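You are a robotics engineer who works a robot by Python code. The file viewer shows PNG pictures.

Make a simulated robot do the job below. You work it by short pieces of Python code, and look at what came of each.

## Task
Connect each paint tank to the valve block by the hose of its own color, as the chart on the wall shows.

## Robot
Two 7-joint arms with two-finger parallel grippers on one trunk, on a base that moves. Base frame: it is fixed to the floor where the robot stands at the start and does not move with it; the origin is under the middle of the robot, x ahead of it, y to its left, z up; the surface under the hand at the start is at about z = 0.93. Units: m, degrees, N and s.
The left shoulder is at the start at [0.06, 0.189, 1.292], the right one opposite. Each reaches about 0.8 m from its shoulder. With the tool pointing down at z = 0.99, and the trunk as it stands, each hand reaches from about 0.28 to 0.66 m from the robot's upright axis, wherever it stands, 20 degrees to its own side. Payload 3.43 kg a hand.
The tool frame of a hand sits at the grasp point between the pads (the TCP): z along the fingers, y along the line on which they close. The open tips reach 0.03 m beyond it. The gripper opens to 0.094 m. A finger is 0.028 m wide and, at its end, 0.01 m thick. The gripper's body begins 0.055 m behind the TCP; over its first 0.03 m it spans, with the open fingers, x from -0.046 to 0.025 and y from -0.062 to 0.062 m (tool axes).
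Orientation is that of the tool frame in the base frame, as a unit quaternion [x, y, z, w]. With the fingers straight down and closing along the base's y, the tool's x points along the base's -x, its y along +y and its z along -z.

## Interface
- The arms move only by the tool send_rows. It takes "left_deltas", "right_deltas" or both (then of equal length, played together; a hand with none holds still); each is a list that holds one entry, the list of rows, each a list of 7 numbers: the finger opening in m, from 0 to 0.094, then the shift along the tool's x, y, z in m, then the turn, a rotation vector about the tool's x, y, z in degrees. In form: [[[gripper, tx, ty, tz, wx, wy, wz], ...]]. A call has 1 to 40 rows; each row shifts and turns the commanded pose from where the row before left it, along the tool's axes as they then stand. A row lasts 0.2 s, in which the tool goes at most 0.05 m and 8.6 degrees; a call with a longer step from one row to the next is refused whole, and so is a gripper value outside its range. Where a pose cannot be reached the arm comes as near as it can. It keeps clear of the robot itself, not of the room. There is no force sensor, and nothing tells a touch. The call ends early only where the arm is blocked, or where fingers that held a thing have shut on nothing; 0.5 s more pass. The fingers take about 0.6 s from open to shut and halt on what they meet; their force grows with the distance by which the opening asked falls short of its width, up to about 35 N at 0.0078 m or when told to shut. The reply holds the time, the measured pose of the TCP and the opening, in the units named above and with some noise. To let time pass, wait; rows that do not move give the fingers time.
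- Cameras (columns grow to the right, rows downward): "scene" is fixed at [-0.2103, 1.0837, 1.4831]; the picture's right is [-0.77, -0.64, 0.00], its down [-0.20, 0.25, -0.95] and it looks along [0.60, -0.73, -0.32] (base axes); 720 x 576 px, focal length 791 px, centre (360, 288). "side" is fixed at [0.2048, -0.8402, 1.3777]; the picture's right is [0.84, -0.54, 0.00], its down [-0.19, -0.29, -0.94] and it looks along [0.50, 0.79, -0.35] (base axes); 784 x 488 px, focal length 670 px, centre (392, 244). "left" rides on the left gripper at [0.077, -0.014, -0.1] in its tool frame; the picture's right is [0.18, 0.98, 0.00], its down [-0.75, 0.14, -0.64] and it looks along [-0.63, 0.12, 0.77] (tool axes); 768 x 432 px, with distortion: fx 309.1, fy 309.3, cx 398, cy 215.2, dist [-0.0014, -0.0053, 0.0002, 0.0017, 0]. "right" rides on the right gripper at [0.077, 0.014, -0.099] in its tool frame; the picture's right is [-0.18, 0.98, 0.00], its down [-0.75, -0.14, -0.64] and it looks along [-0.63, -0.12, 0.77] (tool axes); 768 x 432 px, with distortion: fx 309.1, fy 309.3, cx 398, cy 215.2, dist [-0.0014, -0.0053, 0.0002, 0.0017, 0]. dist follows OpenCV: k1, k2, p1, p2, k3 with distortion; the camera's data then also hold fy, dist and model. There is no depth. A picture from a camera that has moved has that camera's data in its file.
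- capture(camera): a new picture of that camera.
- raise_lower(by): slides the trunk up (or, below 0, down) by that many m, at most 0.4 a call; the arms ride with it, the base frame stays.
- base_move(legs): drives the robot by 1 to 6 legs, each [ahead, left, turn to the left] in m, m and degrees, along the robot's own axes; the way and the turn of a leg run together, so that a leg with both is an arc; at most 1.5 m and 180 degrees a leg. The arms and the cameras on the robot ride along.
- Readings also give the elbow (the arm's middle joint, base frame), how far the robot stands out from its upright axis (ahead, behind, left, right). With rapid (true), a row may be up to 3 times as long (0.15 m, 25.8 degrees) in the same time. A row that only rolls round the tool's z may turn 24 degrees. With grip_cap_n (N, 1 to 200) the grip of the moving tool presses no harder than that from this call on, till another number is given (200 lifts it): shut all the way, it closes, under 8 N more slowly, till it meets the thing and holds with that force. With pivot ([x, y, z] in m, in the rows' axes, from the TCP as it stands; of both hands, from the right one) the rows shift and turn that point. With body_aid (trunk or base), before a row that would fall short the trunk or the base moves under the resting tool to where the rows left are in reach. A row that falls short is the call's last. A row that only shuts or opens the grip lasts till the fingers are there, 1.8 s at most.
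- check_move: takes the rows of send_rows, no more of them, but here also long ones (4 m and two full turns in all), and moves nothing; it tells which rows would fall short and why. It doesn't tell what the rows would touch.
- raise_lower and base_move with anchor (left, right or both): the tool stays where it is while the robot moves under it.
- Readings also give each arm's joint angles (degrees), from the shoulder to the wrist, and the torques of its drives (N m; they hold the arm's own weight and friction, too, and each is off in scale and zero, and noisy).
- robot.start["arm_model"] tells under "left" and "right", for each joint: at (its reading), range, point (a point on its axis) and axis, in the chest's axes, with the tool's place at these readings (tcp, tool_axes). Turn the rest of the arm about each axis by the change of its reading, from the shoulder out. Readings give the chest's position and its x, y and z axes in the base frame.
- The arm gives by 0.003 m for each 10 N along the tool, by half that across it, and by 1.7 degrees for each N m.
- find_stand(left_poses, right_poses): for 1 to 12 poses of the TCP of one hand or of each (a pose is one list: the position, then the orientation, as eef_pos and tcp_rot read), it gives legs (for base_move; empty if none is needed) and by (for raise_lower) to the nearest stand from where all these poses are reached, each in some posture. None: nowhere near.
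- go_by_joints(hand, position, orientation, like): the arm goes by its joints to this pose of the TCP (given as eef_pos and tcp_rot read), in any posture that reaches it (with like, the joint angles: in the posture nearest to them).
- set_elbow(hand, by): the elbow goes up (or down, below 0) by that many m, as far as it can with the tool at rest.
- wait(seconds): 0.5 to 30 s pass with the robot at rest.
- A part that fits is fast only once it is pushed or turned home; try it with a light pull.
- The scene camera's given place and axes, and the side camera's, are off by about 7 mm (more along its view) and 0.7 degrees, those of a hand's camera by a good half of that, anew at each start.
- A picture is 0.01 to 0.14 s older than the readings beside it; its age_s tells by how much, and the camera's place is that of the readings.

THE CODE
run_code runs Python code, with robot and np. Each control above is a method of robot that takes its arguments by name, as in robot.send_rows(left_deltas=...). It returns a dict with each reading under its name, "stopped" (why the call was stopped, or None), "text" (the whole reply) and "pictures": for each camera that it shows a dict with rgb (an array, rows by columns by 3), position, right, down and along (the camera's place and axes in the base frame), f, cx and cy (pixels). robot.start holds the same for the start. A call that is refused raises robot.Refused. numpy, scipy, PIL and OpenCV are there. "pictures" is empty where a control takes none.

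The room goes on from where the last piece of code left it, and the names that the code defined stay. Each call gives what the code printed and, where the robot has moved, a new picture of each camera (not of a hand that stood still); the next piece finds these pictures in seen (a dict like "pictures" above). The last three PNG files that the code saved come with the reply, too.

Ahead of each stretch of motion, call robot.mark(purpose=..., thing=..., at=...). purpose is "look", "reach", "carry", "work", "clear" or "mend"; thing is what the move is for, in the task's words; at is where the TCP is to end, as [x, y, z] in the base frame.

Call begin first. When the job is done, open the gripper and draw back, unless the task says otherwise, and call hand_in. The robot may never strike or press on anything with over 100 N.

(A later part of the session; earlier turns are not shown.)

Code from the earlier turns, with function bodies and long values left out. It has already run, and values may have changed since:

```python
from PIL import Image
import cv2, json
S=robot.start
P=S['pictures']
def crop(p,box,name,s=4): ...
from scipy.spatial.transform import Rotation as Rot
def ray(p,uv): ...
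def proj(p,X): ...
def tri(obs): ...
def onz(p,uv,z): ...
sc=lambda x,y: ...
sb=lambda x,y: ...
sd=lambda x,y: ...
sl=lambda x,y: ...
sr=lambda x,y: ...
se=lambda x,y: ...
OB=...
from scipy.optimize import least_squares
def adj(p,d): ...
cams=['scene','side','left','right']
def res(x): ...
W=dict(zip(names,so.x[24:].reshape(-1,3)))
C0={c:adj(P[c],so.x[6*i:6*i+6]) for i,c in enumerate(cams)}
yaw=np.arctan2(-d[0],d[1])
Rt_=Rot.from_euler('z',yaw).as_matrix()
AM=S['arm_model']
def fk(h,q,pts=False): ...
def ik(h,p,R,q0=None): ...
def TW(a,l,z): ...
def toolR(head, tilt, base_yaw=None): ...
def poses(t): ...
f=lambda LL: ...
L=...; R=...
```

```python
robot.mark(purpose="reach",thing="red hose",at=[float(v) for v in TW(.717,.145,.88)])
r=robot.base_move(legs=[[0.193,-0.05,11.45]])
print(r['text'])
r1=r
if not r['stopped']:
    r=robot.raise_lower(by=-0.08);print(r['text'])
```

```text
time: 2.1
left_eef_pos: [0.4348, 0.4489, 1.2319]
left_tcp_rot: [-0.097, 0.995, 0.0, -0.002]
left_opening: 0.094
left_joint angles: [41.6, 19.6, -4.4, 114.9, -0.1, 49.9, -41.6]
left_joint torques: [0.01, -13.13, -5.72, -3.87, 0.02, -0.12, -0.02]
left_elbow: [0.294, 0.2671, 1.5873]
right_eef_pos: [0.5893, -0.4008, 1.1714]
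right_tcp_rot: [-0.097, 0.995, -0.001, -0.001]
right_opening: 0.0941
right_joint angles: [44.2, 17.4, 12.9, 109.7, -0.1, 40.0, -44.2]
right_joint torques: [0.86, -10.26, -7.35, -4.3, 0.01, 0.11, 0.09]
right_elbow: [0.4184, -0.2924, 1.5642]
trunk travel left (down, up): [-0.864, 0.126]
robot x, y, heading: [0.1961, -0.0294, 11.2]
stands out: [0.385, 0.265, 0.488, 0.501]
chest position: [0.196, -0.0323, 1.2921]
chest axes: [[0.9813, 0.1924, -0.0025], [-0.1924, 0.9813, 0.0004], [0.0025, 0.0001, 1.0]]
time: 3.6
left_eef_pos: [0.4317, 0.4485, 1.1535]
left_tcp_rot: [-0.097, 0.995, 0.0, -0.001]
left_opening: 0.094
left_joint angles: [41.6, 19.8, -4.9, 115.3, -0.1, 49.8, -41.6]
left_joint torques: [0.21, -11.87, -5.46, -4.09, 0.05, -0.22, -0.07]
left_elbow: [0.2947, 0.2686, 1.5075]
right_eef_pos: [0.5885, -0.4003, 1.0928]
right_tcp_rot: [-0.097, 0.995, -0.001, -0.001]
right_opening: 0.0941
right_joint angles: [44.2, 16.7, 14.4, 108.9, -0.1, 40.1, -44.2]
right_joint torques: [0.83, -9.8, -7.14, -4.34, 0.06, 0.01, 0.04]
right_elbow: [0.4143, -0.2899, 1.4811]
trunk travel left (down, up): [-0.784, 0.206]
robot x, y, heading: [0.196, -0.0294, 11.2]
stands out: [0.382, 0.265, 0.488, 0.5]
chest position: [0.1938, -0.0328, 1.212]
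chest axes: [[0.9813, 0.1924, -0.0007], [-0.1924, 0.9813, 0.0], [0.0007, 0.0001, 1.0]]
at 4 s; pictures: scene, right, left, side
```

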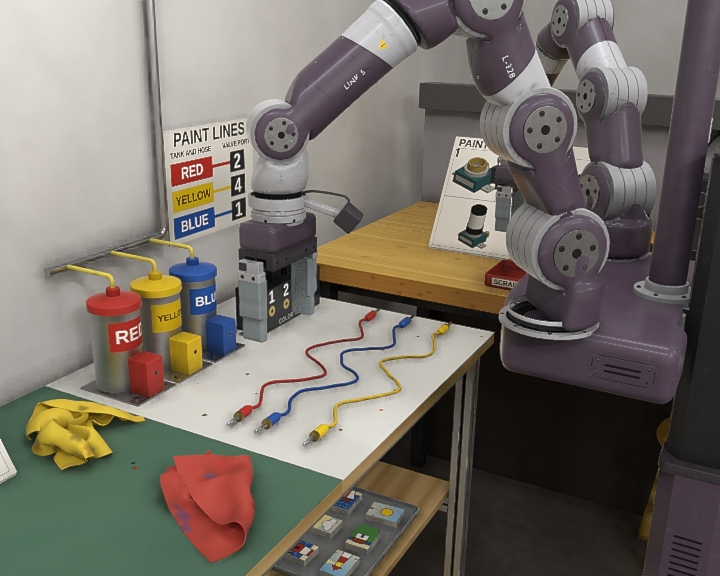

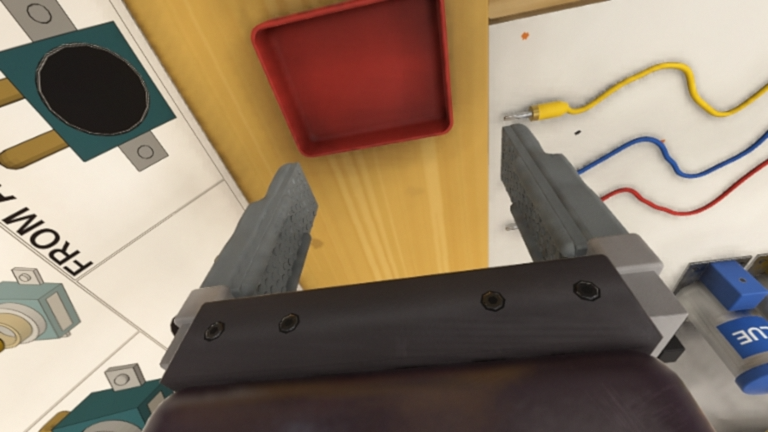

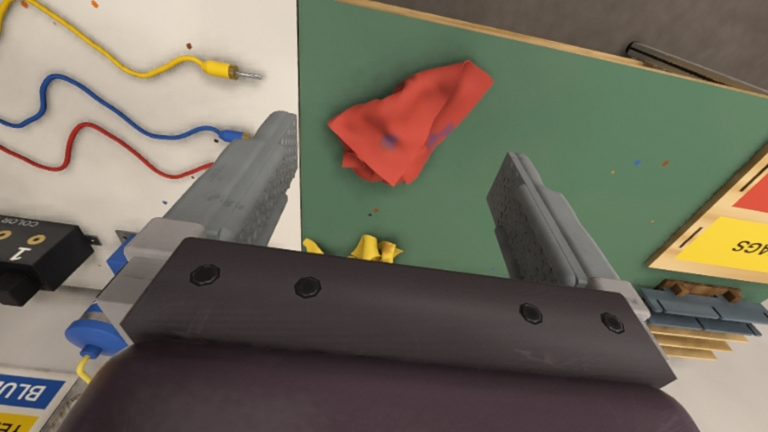

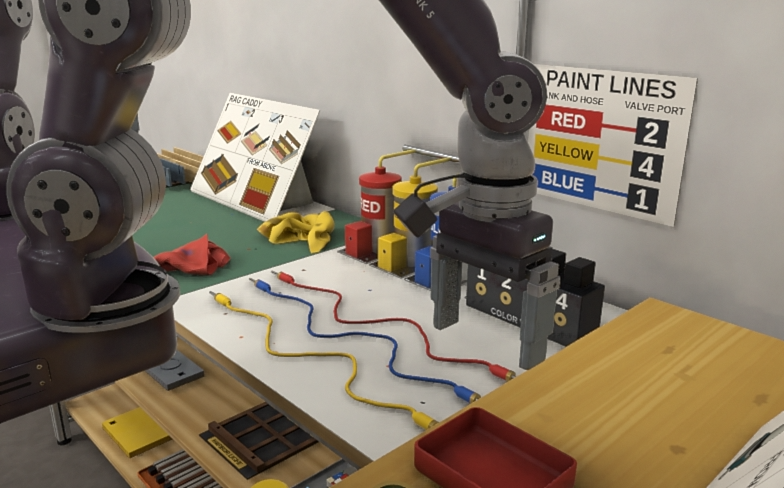

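```python
from scipy.spatial.transform import Slerp
LOG=[]   # (tag, cam, picture)
def keep(tag,pics):
    for c,p in pics.items(): PIC[(tag,c)]=p
PIC={};keep('s0',P);keep('s1',seen)
last=r
def meas(h,r=None):
    r=last if r is None else r
    return np.array(r[h+'_eef_pos'],float),Rot.from_quat(r[h+'_tcp_rot']).as_matrix()
CMD={h:meas(h) for h in('left','right')};GR={'left':.094,'right':.094}
def ease(n,k=.25):
    t=(np.arange(n)+.5)/n;v=np.minimum(1,np.minimum(t,1-t)/k);s=np.cumsum(v);return s/s[-1]
def bez(pts,s):
    pts=[np.array(p,float) for p in pts]
    while len(pts)>1: pts=[a*(1-s)+b*s for a,b in zip(pts,pts[1:])]
    return pts[0]
def path(start,p,R,n,via=(),g0=None,g1=None,rs=(0,1),k=.25):
    p0,R0=start;sl_=Slerp([0,1],Rot.from_matrix([R0,R]));out=[]
    for s in ease(n,k):
        u=float(np.clip((s-rs[0])/(rs[1]-rs[0]),0,1))
        out.append((bez([p0,*via,p],s),sl_(u).as_matrix(),g0+(g1-g0)*s))
    return out
def torows(start,pl):
    p0,R0=start;rows=[]
    for p,R,g in pl:
        rows.append([float(np.clip(g,0,.094))]+[float(v) for v in R0.T@(p-p0)]+[float(v) for v in Rot.from_matrix(R0.T@R).as_rotvec(degrees=True)]);p0,R0=p,R
    return rows
def show(r,hs=('left','right')):
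    print('t',r['time'],'stopped',r['stopped'],'chest',r['chest position'])
    for h in hs:
        p,R=meas(h,r)
        print(h,'T',Rt_.T@p,'err mm',np.round(Rt_.T@(p-CMD[h][0])*1000,1),'deg',np.round(Rt_.T@Rot.from_matrix(R@CMD[h][1].T).as_rotvec(degrees=True),2),'open',r[h+'_opening'],'\n   q',r[h+'_joint angles'],'tau',r[h+'_joint torques'])
def play(pls,check=False,**kw):
    global last
    n=max(len(v) for v in pls.values());a={}
    for h,pl in pls.items():
        pl=pl+[pl[-1]]*(n-len(pl));a[h+'_deltas']=[torows(CMD[h],pl)]
    if check: return robot.check_move(**a)['text']
    r=robot.send_rows(**a,**kw);last=r
    for h,pl in pls.items(): CMD[h]=pl[-1][:2];GR[h]=pl[-1][2]
    show(r,list(pls))
    if r['stopped']: print(r['text'])
    return r
TILT=20
pl={'left':path(CMD['left'],TW(.717,.125,.945),toolR(90,TILT),17,[TW(.68,.15,1.08)],.094,.05),
    'right':path(CMD['right'],TW(.744,-.317,.945),toolR(-90,TILT),17,[TW(.70,-.32,1.08)],.094,.05)}
print(play(pl,check=True))
```

```text
every row is in reach
at 4 s; pictures: scene, side
```

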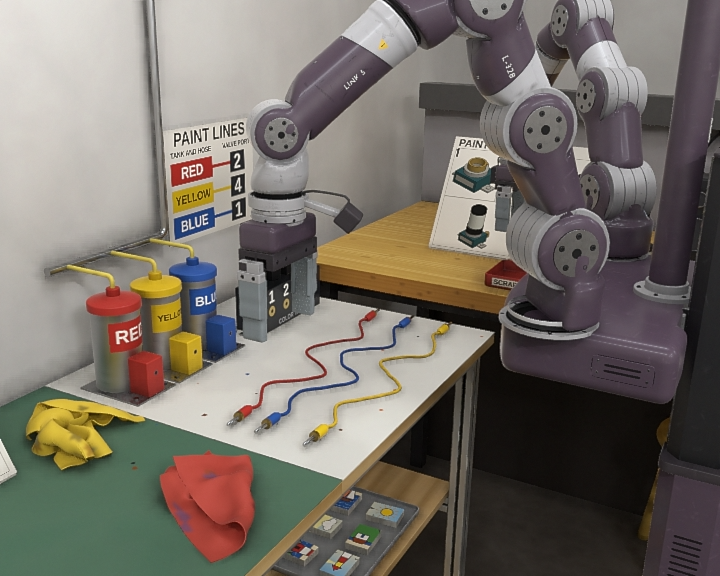

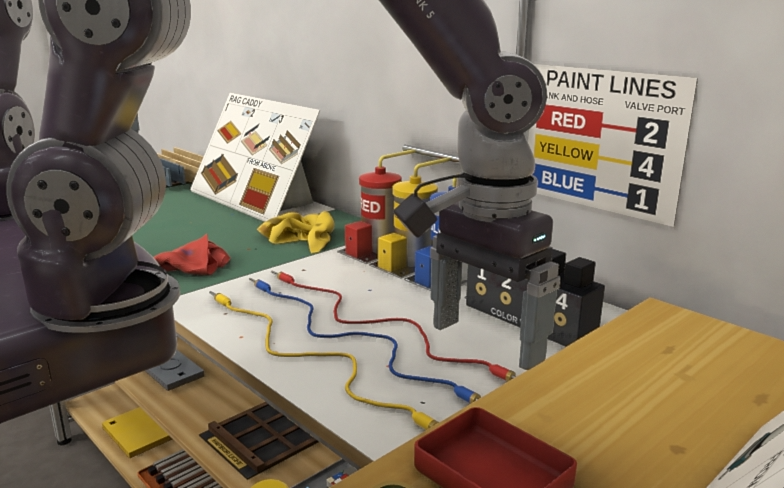

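```python
def mark(purpose,thing,p): robot.mark(purpose=purpose,thing=thing,at=[float(v) for v in p])
mark("reach","red hose",TW(.717,.145,.88))
r=play(pl)
print(r['pictures'].keys())
```

```text
t 8.1 stopped None chest [0.1945, -0.031, 1.212]
left T [0.716  0.1267 0.9465] err mm [-1.   1.7  1.5] deg [ 0.03 -0.04 -0.33] open 0.0522 
   q [-7.5, 57.1, 5.4, 82.6, -30.8, 41.6, 121.9] tau [-0.33, -19.4, -6.96, -3.19, -0.07, 0.08, -0.05]
right T [ 0.7431 -0.3164  0.9459] err mm [-0.9  0.6  0.9] deg [ 0.45  0.05 -0.  ] open 0.0522 
   q [-1.3, 55.4, 16.4, 66.5, -28.0, 45.5, 111.6] tau [0.53, -16.84, -9.12, -4.05, -0.19, 0.23, 0.06]
dict_keys([])
at 8 s; pictures: scene, right, left, side
```

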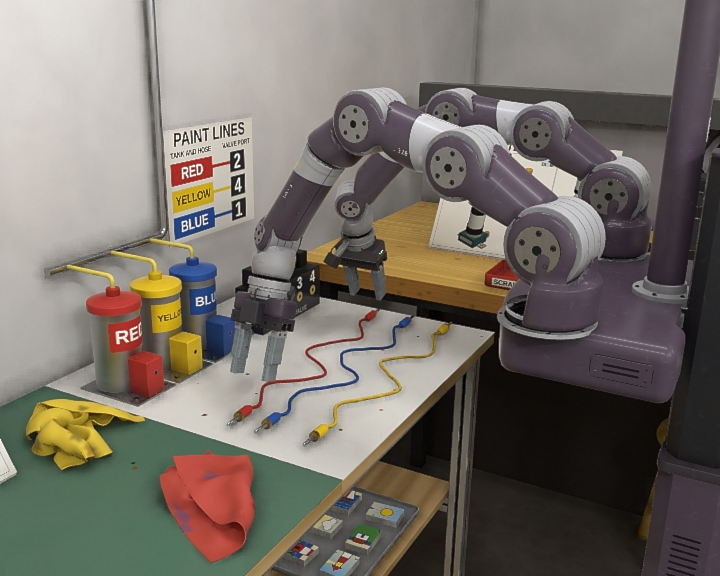

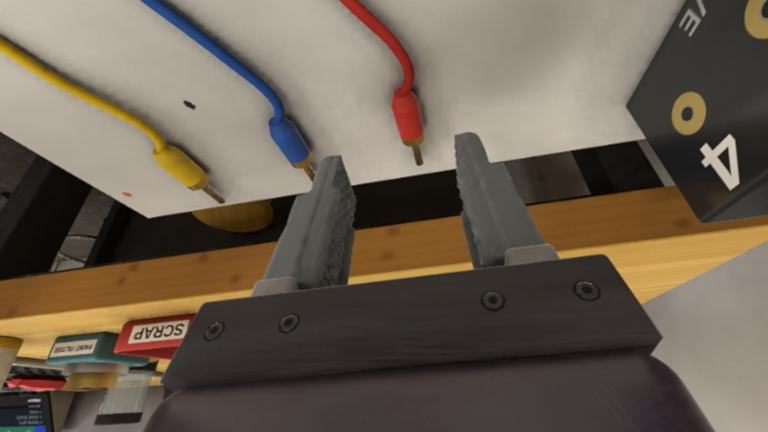

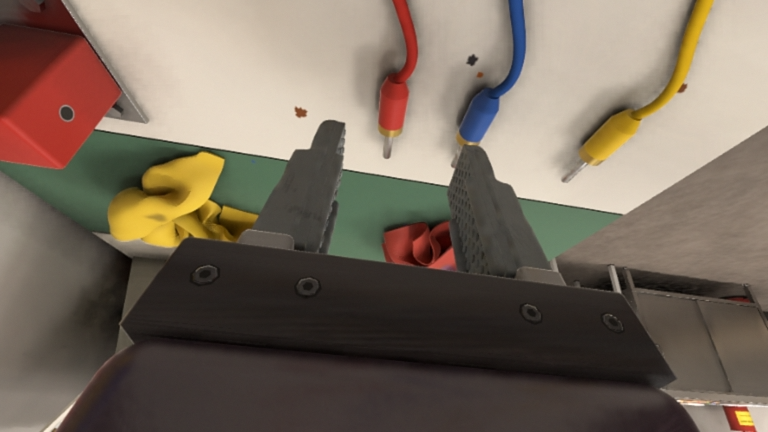

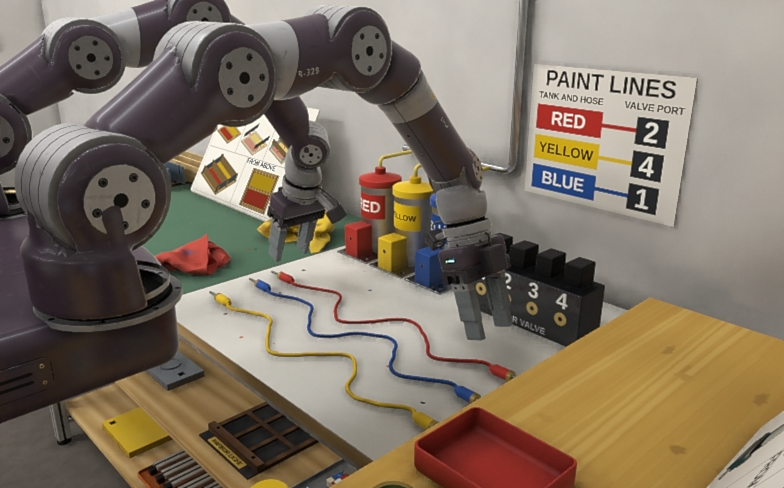

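```python
def snap(tag,cs=('left','right'),n=4):
    out={}
    for c in cs:
        rs=[robot.capture(camera=c) for _ in range(n)]
        ps=[x['pictures'][c] for x in rs];q=dict(ps[-1])
        q['rgb']=np.round(np.mean([p['rgb'] for p in ps],0)).astype(np.uint8)
        for k in('position','right','down','along'):q[k]=np.mean([p[k] for p in ps],0)
        q['raw']=rs
        PIC[(tag,c)]=q;out[c]=q
    return out
o=snap('h1')
for c in o:
    print(o[c]['raw'][0].keys())
    for x in o[c]['raw']: print(x.get('time'),x['pictures'][c]['position'],x['pictures'][c]['along'],x.get(c+'_eef_pos'),x.get(c+'_tcp_rot'))
from PIL import ImageDraw
def zoom(p,box,name,s=4,marks=(),gain=1.0):
    im=Image.fromarray(np.clip(p['rgb']*float(gain),0,255).astype(np.uint8)).crop(box); im=im.resize((im.width*s,im.height*s),Image.BICUBIC)
    d=ImageDraw.Draw(im)
    for m in marks:
        x,y=(m[0]-box[0])*s,(m[1]-box[1])*s
        d.ellipse([x-2,y-2,x+2,y+2],fill=(0,255,0) if len(m)<3 else m[2])
    if name: im.save(name)
    return im
zoom(o['left'],(270,30,520,200),'a.png',6)
zoom(o['right'],(250,50,500,220),'b.png',6)
```

```text
dict_keys(['stopped', 'text', 'taken', 'pictures'])
None [0.7125 0.1637 1.0116] [-0.2772  0.8166 -0.5062] None None
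None [0.7125 0.1637 1.0116] [-0.2772  0.8166 -0.5062] None None
None [0.7125 0.1637 1.0116] [-0.2772  0.8166 -0.5062] None None
None [0.7125 0.1637 1.0116] [-0.2772  0.8166 -0.5062] None None
dict_keys(['stopped', 'text', 'taken', 'pictures'])
None [ 0.7845 -0.0578  1.0143] [ 0.0526 -0.8577 -0.5115] None None
None [ 0.7845 -0.0578  1.0143] [ 0.0526 -0.8577 -0.5115] None None
None [ 0.7845 -0.0578  1.0143] [ 0.0526 -0.8577 -0.5115] None None
None [ 0.7845 -0.0578  1.0143] [ 0.0526 -0.8577 -0.5115] None None
at 8 s; pictures: a.png, b.png
```

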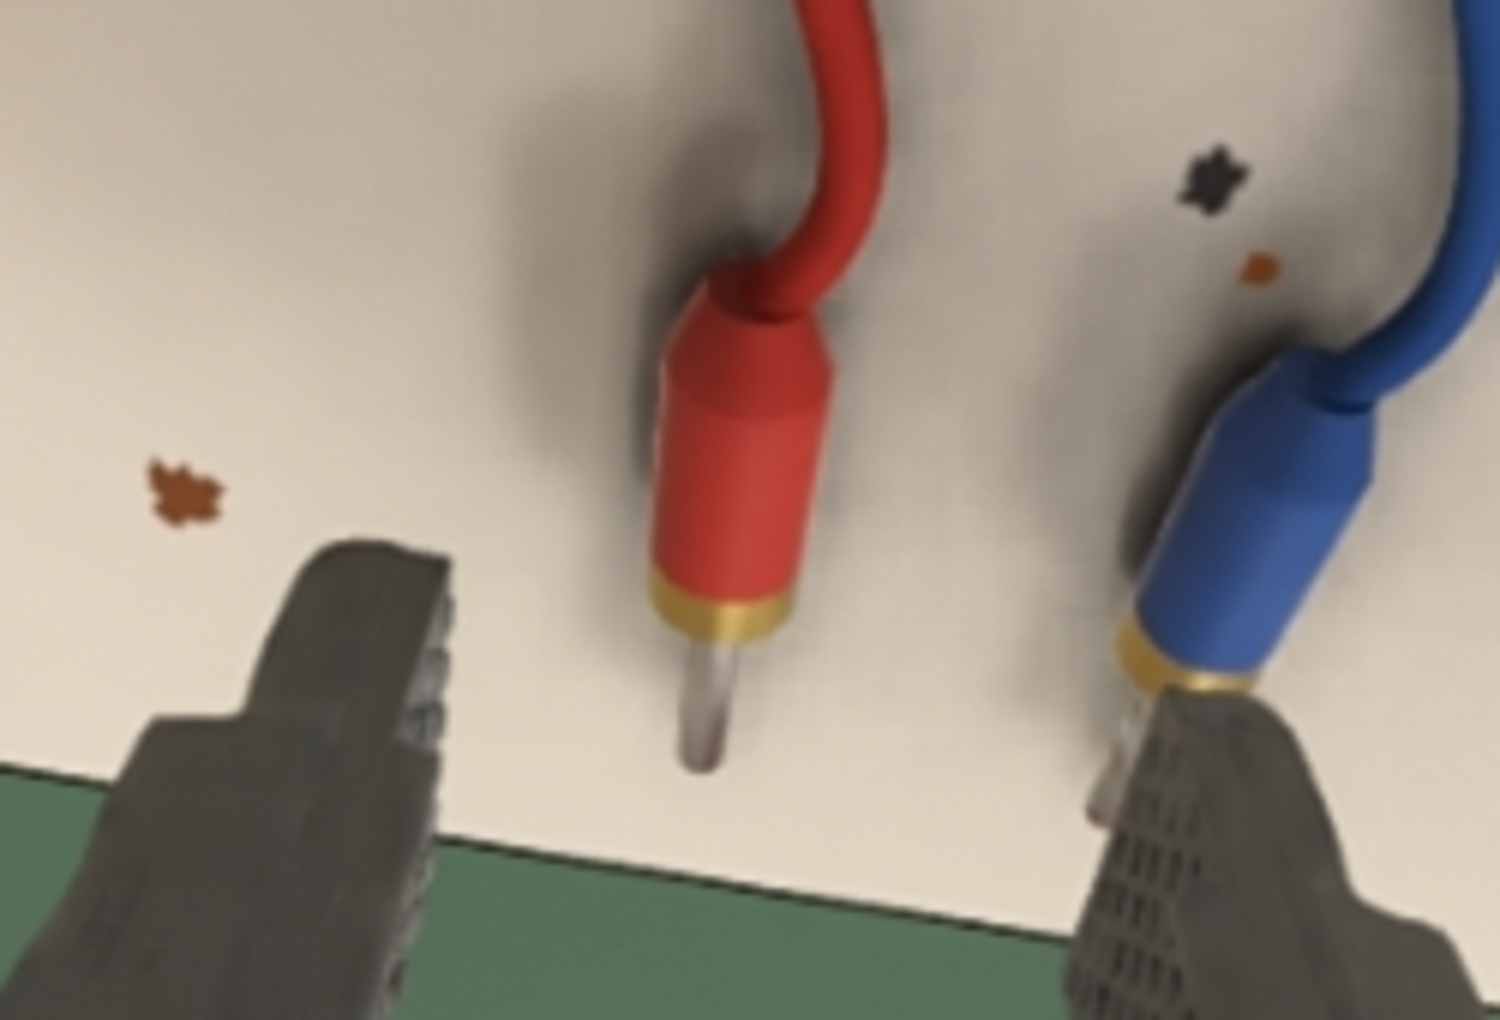

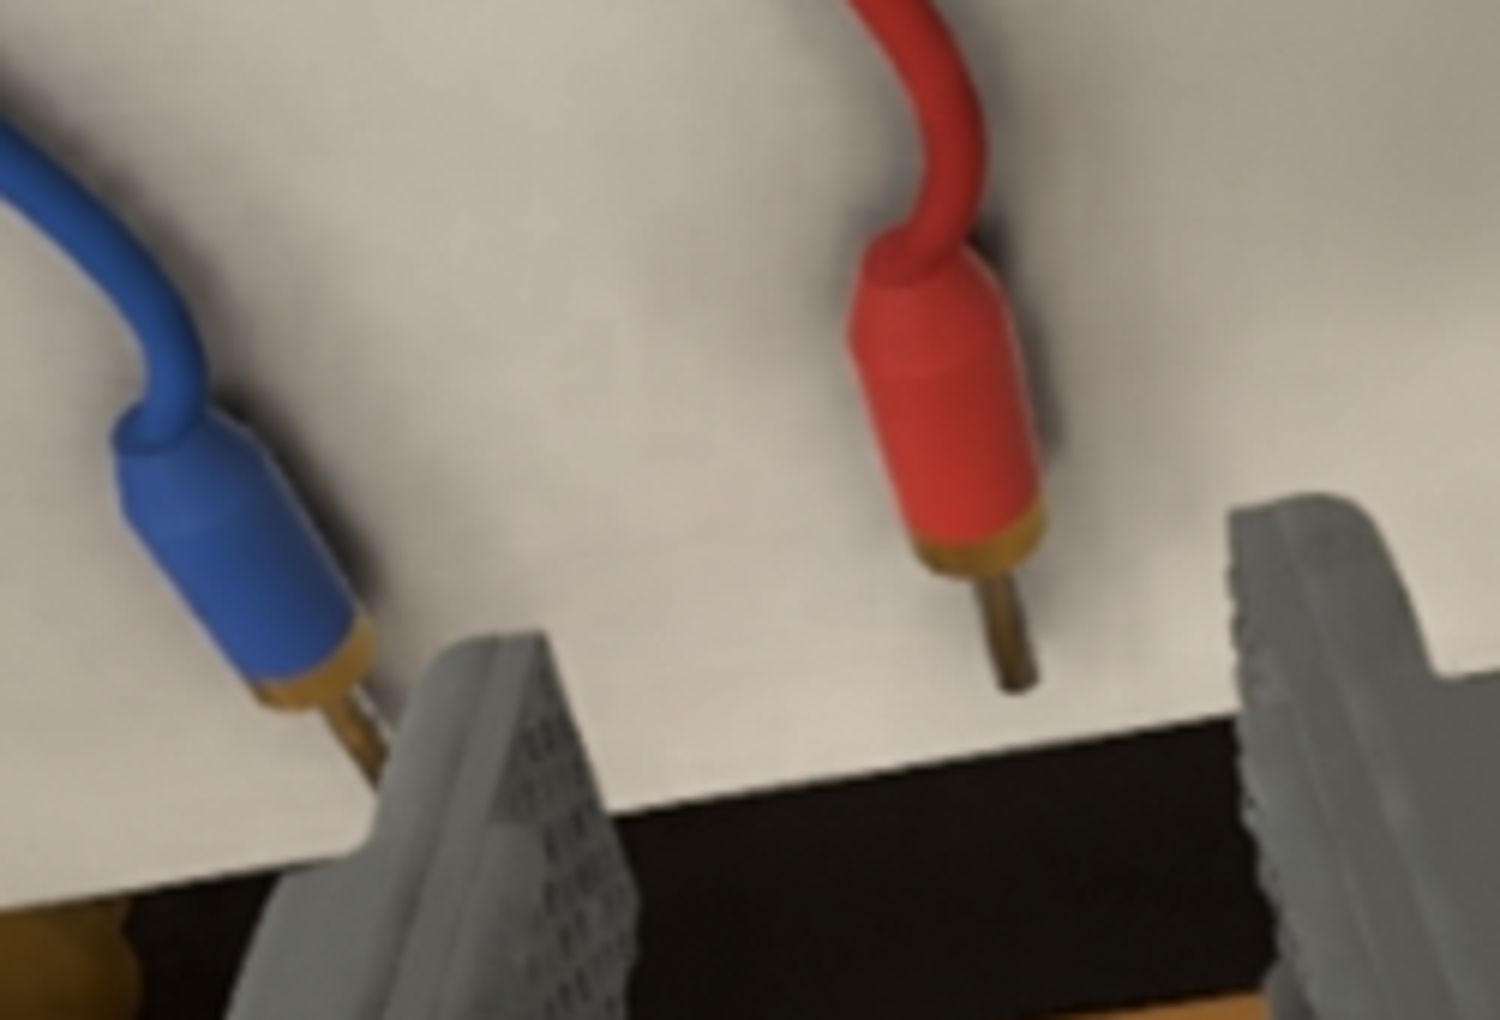

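```python
def camT(p):
    R=np.array([p['right'],p['down'],p['along']]).T;U,_,V=np.linalg.svd(R);return np.array(p['position'],float),U@V
for h in('left','right'):
    for tag,rd in(('s0',S),('h1',last)):
        p,R=meas(h,rd);pc,Rc=camT(PIC[(tag,h)])
        print(h,tag,R.T@(pc-p),Rot.from_matrix(R.T@Rc).as_rotvec(degrees=True))
W['s_blk2']=onz(PIC[('h1','left')],(472.3,60.2),.85);W['s_or2']=onz(PIC[('h1','left')],(480,75),.85);W['s_br2']=onz(PIC[('s1','left')],(189,46),.85)
W['s_or3']=onz(PIC[('h1','right')],(127,195),.85)
def sheet(items,name,r=12,s=8,cols=7):
    ims=[]
    for key,n,uv in items:
        p=PIC[key];x,y=int(round(uv[0])),int(round(uv[1]))
        im=zoom(p,(x-r,y-r,x+r,y+r),None,s,[uv]);ImageDraw.Draw(im).text((2,2),f"{key[0]} {key[1]} {n} {x-r},{y-r}",fill=(255,0,255));ims.append(im)
    w=2*r*s;rows=(len(ims)+cols-1)//cols;M=Image.new('RGB',(w*cols,w*rows))
    for i,im in enumerate(ims):M.paste(im,((i%cols)*w,(i//cols)*w))
    M.save(name)
items=[]
for key in[('s0','scene'),('s0','side'),('s0','left'),('s0','right'),('s1','left'),('s1','right'),('h1','left'),('h1','right')]:
    p=C0[key[1]] if key[1] in('scene','side') else PIC[key]
    for n in W:
        if not(n.startswith('s_') or n in('Rt','Yt','Bt','v1','v2','v3','v4')):continue
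        if (W[n]-p['position'])@p['along']<.3*np.linalg.norm(W[n]-p['position'])*1.6:continue
        uv=proj(p,W[n]);H,Wd=p['rgb'].shape[:2]
        if 0<uv[0]<Wd and 0<uv[1]<H:items.append((key,n,uv))
sheet(items,'a.png',cols=8)
```

```text
left s0 [ 0.0766 -0.0153 -0.1   ] [-33.0376 -27.584   75.9384]
left h1 [ 0.0767 -0.0154 -0.0972] [-33.1143 -27.5233  75.9625]
right s0 [ 0.0768  0.0152 -0.1011] [-29.0079 -35.0491  95.9654]
right h1 [ 0.0773  0.0149 -0.1   ] [-29.1015 -34.7594  96.078 ]
at 8 s; pictures: a.png
```

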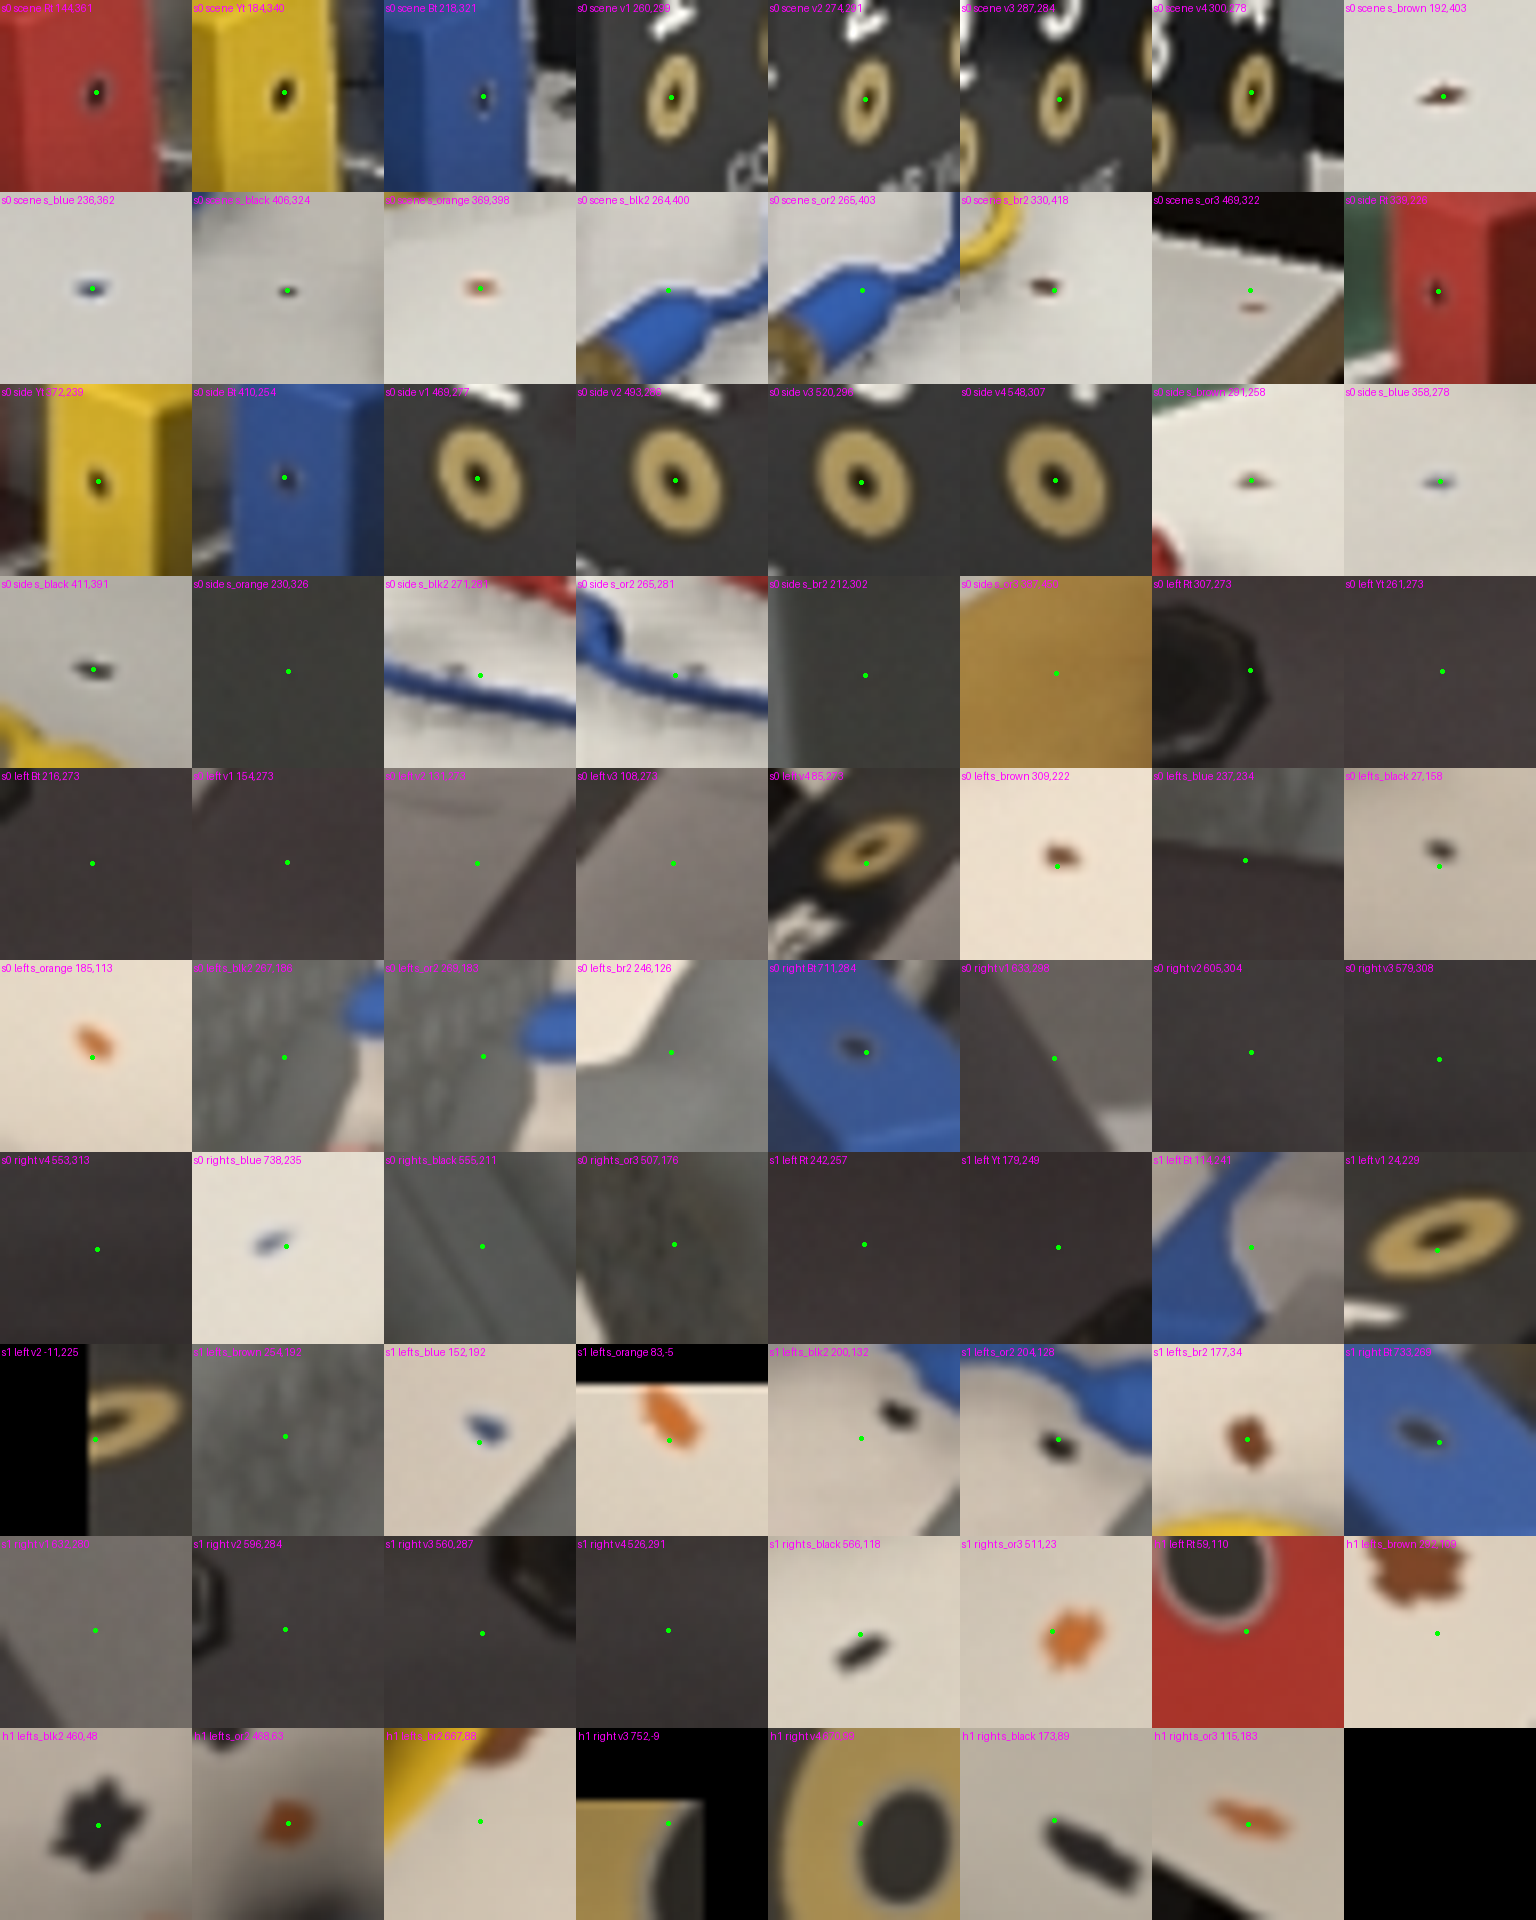

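```python
print(o['left']['raw'][0]['text'],o['left']['raw'][0]['taken'])
print([m for m in dir(robot) if not m.startswith('_')])
for c in('left','right'):
    if c in seen: print(c,seen[c]['position'],seen[c]['along'])
for i in range(3):
    w=robot.wait(seconds=.5)
    for h in('left','right'):
        p,R=meas(h,w);pic=robot.capture(camera=h)['pictures'][h];pc,Rc=camT(pic)
        print(w['time'],h,Rt_.T@p,w[h+'_tcp_rot'],Rt_.T@pc,pic['along'],R.T@(pc-p),Rot.from_matrix(R.T@Rc).as_rotvec(degrees=True),w[h+'_joint angles'])
```

```text
taken 
['Refused', 'start']
left [0.7125 0.1637 1.0116] [-0.2772  0.8166 -0.5062]
right [ 0.7845 -0.0578  1.0143] [ 0.0526 -0.8577 -0.5115]
8.6 left [0.7159 0.1267 0.9462] [0.759, -0.627, -0.134, -0.112] [0.7308 0.0213 1.0113] [-0.2778  0.8167 -0.5058] [ 0.0764 -0.0158 -0.0973] [-33.2038 -27.3574  75.9874] [-7.5, 57.2, 5.4, 82.6, -30.8, 41.6, 121.9]
8.6 right [ 0.7431 -0.3164  0.9456] [0.625, 0.762, -0.108, 0.131] [ 0.7581 -0.2101  1.014 ] [ 0.0524 -0.8578 -0.5114] [ 0.0773  0.0149 -0.1   ] [-29.0879 -34.7817  96.0548] [-1.3, 55.4, 16.4, 66.5, -28.0, 45.5, 111.6]
9.1 left [0.7159 0.1267 0.9462] [0.759, -0.627, -0.134, -0.112] [0.7307 0.0213 1.0113] [-0.2778  0.8167 -0.5058] [ 0.0764 -0.0157 -0.0973] [-33.2038 -27.3574  75.9874] [-7.5, 57.2, 5.4, 82.6, -30.8, 41.6, 121.9]
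9.1 right [ 0.7431 -0.3164  0.9457] [0.625, 0.762, -0.108, 0.131] [ 0.7581 -0.2101  1.014 ] [ 0.0524 -0.8578 -0.5114] [ 0.0773  0.0149 -0.1   ] [-29.0879 -34.7817  96.0548] [-1.3, 55.4, 16.4, 66.5, -28.0, 45.5, 111.6]
9.6 left [0.7159 0.1267 0.9463] [0.759, -0.627, -0.134, -0.112] [0.7307 0.0213 1.0114] [-0.2778  0.8167 -0.5058] [ 0.0764 -0.0157 -0.0973] [-33.2022 -27.3555  75.9888] [-7.5, 57.2, 5.4, 82.6, -30.8, 41.6, 121.9]
9.6 right [ 0.7431 -0.3164  0.9457] [0.625, 0.762, -0.108, 0.131] [ 0.7581 -0.2101  1.0141] [ 0.0524 -0.8577 -0.5114] [ 0.0773  0.0149 -0.1   ] [-29.0902 -34.7786  96.0596] [-1.3, 55.4, 16.4, 66.5, -28.0, 45.5, 111.6]
at 10 s; pictures: scene, side
```

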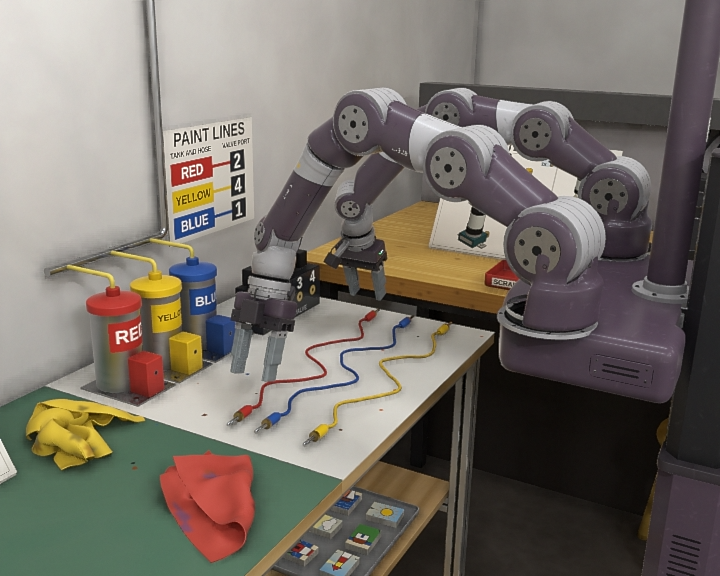

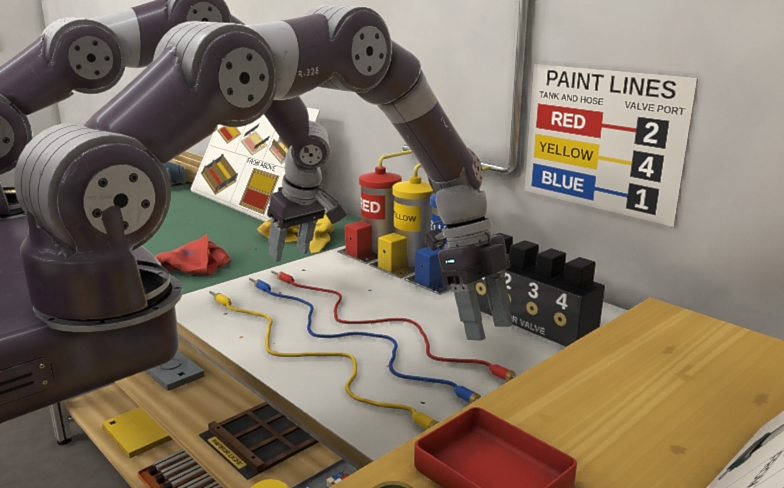

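```python
from scipy import ndimage as ndi
def blob(p,uv,r=10,ring=False):
    # centroid of the patch of colour at uv (edge-origin pixel coordinates)
    s=6;x0,y0=max(int(uv[0])-r,0),max(int(uv[1])-r,0)
    im=p['rgb'][y0:int(uv[1])+r+1,x0:int(uv[0])+r+1].astype(np.float32)
    im=cv2.resize(im,None,fx=s,fy=s,interpolation=cv2.INTER_CUBIC);g=im.mean(2)
    cx,cy=int((uv[0]-x0)*s),int((uv[1]-y0)*s)
    if ring:
        y=im[...,0]-im[...,2];m=ndi.binary_fill_holes(g>(np.percentile(g[y>40],60)+np.percentile(g,15))/2)
    else:
        c=im[cy,cx];d=np.linalg.norm(im-c,axis=2);edge=np.r_[d[0],d[-1],d[:,0],d[:,-1]]
        m=ndi.binary_fill_holes(d<.5*np.median(edge))
    lb,_=ndi.label(m);m=lb==lb[cy,cx];yy,xx=np.nonzero(m)
    return np.array([x0+(xx.mean()+.5)/s,y0+(yy.mean()+.5)/s])
OBS=[]
def add(key,n,uv,r=None,sig=.3):
    if r: 
        u2=blob(PIC[key],uv,r,ring=n[0]=='v')
        if np.linalg.norm(u2-uv)>1: print('shift',key,n,uv,u2)
        uv=u2
    OBS.append((key,n,np.array(uv,float),sig))
for n in OB:
    if n in('Rr','Br','Rl') or 'tip' in n: continue
    for c,uv in OB[n].items():
        add(('s0',c),n,uv,(9 if n[0]=='v' else 5) if n not in('Rt','Bt') else None,.3)
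z8=lambda x0,y0,x,y:(x0+(x%192)/8,y0+(y%192)/8)
add(('s0','scene'),'s_br2',z8(330,418,1045,287),5);add(('s0','scene'),'s_or3',z8(469,322,1253,307));add(('s0','side'),'s_blk2',z8(271,281,455,670))
add(('s1','left'),'v1',z8(24,229,1442,1237),14);add(('s1','left'),'s_blue',z8(152,192,488,1430),6);add(('s1','left'),'s_blk2',z8(200,132,898,1415),4);add(('s1','left'),'s_br2',(189,46),7)
add(('s1','right'),'Bt',z8(733,269,1418,1434));add(('s1','right'),'s_black',z8(566,118,861,1652),7);add(('s1','right'),'s_or3',z8(511,23,1074,1639),8)
add(('h1','left'),'Rt',(66.6,113.3),12);add(('h1','left'),'s_brown',(301,112.5),10);add(('h1','left'),'s_blk2',(472.3,60.2),9)
add(('h1','right'),'v4',(687,113.5),None);add(('h1','right'),'s_black',(189.5,104.5),10);add(('h1','right'),'s_or3',(127.5,194.5),6)
OBS[-3]=(('h1','right'),'v4',blob(PIC[('h1','right')],(687,113.5),11),.3);print(OBS[-3])
def camadj(key,d,e=None):
    p=PIC[key];pc,Rc=camT(p);q=dict(p)
    pc=pc+Rc@d[:3];Rc=Rc@Rot.from_rotvec(d[3:]).as_matrix()
    if e is not None: pc=pc+e[:3];Rc=Rot.from_rotvec(e[3:]).as_matrix()@Rc
    q['position']=pc;q['right'],q['down'],q['along']=Rc.T;return q
def BA(sp=.0003,sa=.03,verbose=True):
    global W,MT,ZT,EV
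    names=sorted({o[1] for o in OBS});keys=sorted({o[0] for o in OBS});hk=[k for k in keys if k[1] in('left','right')]
    def unpack(x):
        M={c:x[6*i:6*i+6] for i,c in enumerate(cams)};E={k:x[25+6*i:31+6*i] for i,k in enumerate(hk)}
        return M,x[24],E,dict(zip(names,x[25+6*len(hk):].reshape(-1,3)))
    def res(x):
        M,zt,E,X=unpack(x);C={k:camadj(k,M[k[1]],E.get(k)) for k in keys};r=[]
        for k,n,uv,sg in OBS:r+=list((proj(C[k],X[n])-uv)/sg)
        for i,c in enumerate(cams):
            k=1 if i<2 else .55;r+=list(M[c][:3]/(.006*k))+list(M[c][3:]/np.radians(.6*k))
        for k in hk:r+=list(E[k][:3]/sp)+list(E[k][3:]/np.radians(sa))
        for n in names:
            if n.startswith('s_'):r.append((X[n][2]-zt)/.0001)
        return np.array(r)
    x0=np.r_[np.zeros(24),.85,np.zeros(6*len(hk)),np.array([W[n] for n in names]).ravel()]
    so=least_squares(res,x0,x_scale=.001);MT,ZT,EV,X=unpack(so.x);W.update(X)
    sd_=np.sqrt(np.diag(np.linalg.inv(so.jac.T@so.jac)));Ms,zs,Es,Xs=unpack(sd_)
    print('cost',so.cost,'nobs',len(OBS),'table',ZT,zs)
    if verbose:
        for c in cams:print(c,np.round(MT[c][:3]*1000,1),np.round(np.degrees(MT[c][3:]),2),'+-',np.round(Ms[c][:3]*1000,1),np.round(np.degrees(Ms[c][3:]),2))
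        for k in hk:print(k,np.round(Rt_.T@EV[k][:3]*1000,1),np.round(np.degrees(Rt_.T@EV[k][3:]),2))
        for n in names:print(n,Rt_.T@X[n],np.round(Xs[n]*1000,1))
        for i,(k,n,uv,sg) in enumerate(OBS):
            e=so.fun[2*i:2*i+2]*sg
            if np.abs(e).max()>.45:print('res',k,n,e)
BA()
```

```text
(('h1', 'right'), 'v4', array([687.2305, 113.9359]), 0.3)
cost 8.268217302412024 nobs 43 table 0.849234244294046 0.0021595846840638017
scene [-1.1  3.2 -1.8] [-0.16  0.25 -0.93] +- [2.5 3.1 2.4] [0.09 0.09 0.08]
side [-4.1  0.9  7.4] [ 0.14  0.03 -0.31] +- [2.6 3.2 2.9] [0.13 0.13 0.12]
left [-0.9  2.7  1.5] [-0.14 -0.09 -0.14] +- [1.1 1.7 1.4] [0.12 0.1  0.07]
right [-2.4 -1.6 -1.7] [-0.17  0.19  0.18] +- [0.9 1.7 1.3] [0.13 0.08 0.08]
('h1', 'left') [0.  0.  0.1] [ 0.  0. -0.]
('h1', 'right') [ 0. -0. -0.] [0. 0. 0.]
('s0', 'left') [ 0.  0. -0.] [-0.   -0.    0.01]
('s0', 'right') [-0.  -0.  -0.1] [-0.01  0.01 -0.  ]
('s1', 'left') [-0. -0. -0.] [ 0.    0.01 -0.01]
('s1', 'right') [0.  0.  0.1] [ 0.01 -0.02 -0.  ]
Bt [ 0.8968 -0.0413  0.8944] [0.9 0.8 2.2]
Rt [0.898  0.1689 0.8942] [0.9 0.8 2.1]
Yt [0.8976 0.0638 0.894 ] [1.  0.8 2.2]
s_black [ 0.6173 -0.3144  0.8492] [0.6 0.6 2.2]
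s_blk2 [0.6835 0.1227 0.8492] [0.8 0.5 2.2]
s_blue [0.8162 0.0169 0.8492] [0.8 0.6 2.2]
s_br2 [0.5619 0.1135 0.8492] [0.8 0.6 2.2]
s_brown [0.7837 0.1832 0.8492] [0.8 0.6 2.2]
s_or3 [ 0.5014 -0.383   0.8492] [0.7 0.7 2.2]
s_orange [0.5361 0.0191 0.8492] [0.8 0.6 2.2]
v1 [ 0.8975 -0.1854  0.894 ] [0.9 0.8 2.2]
v2 [ 0.8972 -0.2394  0.8939] [1.  0.9 2.2]
v3 [ 0.8972 -0.2933  0.8937] [1.  1.  2.3]
v4 [ 0.897  -0.3475  0.8938] [0.9 0.9 2.2]
at 10 s; pictures: none, as the robot has not moved
```

```python
it=[(('s0','left'),'f1',(296,114)),(('s0','left'),'f2',(508,152)),(('h1','left'),'f1',(345,123)),(('h1','left'),'f2',(464,145)),
    (('s1','right'),'f1',(300,163)),(('s1','right'),'f2',(502,127)),(('h1','right'),'f1',(340.5,155)),(('h1','right'),'f2',(455,135))]
sheet(it,'a.png',r=16,s=12,cols=4)
for key,n,uv in it:
    rd={'s0':S,'s1':None,'h1':last}[key[0]]
    if rd is None: key2=('s0',key[1]);rd=S
    else: key2=key
    p,R=meas(key[1],rd);c=camadj(key2,MT[key[1]]);o_,d=ray(c,uv);o_=R.T@(o_-p);d=R.T@d
    y=rd[key[1]+'_opening']/2*(-1 if n=='f1' else 1)
    print(key,n,o_+d*(y-o_[1])/d[1],'at z=.03',o_+d*(.03-o_[2])/d[2],'cam',o_)
zoom(PIC[('s0','scene')],(300,170,420,300),'b.png',8)
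zoom(PIC[('s0','side')],(140,220,300,420),'c.png',6)
```

```text
('s0', 'left') f1 [ 0.0192 -0.047   0.0181] at z=.03 [ 0.0138 -0.0501  0.03  ] cam [ 0.0735 -0.0157 -0.1006]
('s0', 'left') f2 [0.0141 0.047  0.029 ] at z=.03 [0.0136 0.0475 0.03  ] cam [ 0.0735 -0.0157 -0.1006]
('h1', 'left') f1 [ 0.0261 -0.0261  0.0058] at z=.03 [ 0.015  -0.0285  0.03  ] cam [ 0.0735 -0.0158 -0.0978]
('h1', 'left') f2 [0.0134 0.0261 0.0325] at z=.03 [0.0146 0.0253 0.03  ] cam [ 0.0735 -0.0158 -0.0978]
('s1', 'right') f1 [ 0.0123 -0.0471  0.029 ] at z=.03 [ 0.0118 -0.0475  0.03  ] cam [ 0.0795  0.0133 -0.1014]
('s1', 'right') f2 [0.0154 0.0471 0.0241] at z=.03 [0.0124 0.0486 0.03  ] cam [ 0.0795  0.0133 -0.1014]
('h1', 'right') f1 [ 0.0137 -0.0261  0.0302] at z=.03 [ 0.0138 -0.0261  0.03  ] cam [ 0.08    0.013  -0.1003]
('h1', 'right') f2 [0.0216 0.0261 0.0146] at z=.03 [0.0138 0.0279 0.03  ] cam [ 0.08    0.013  -0.1003]
at 10 s; pictures: a.png, b.png, c.png
```

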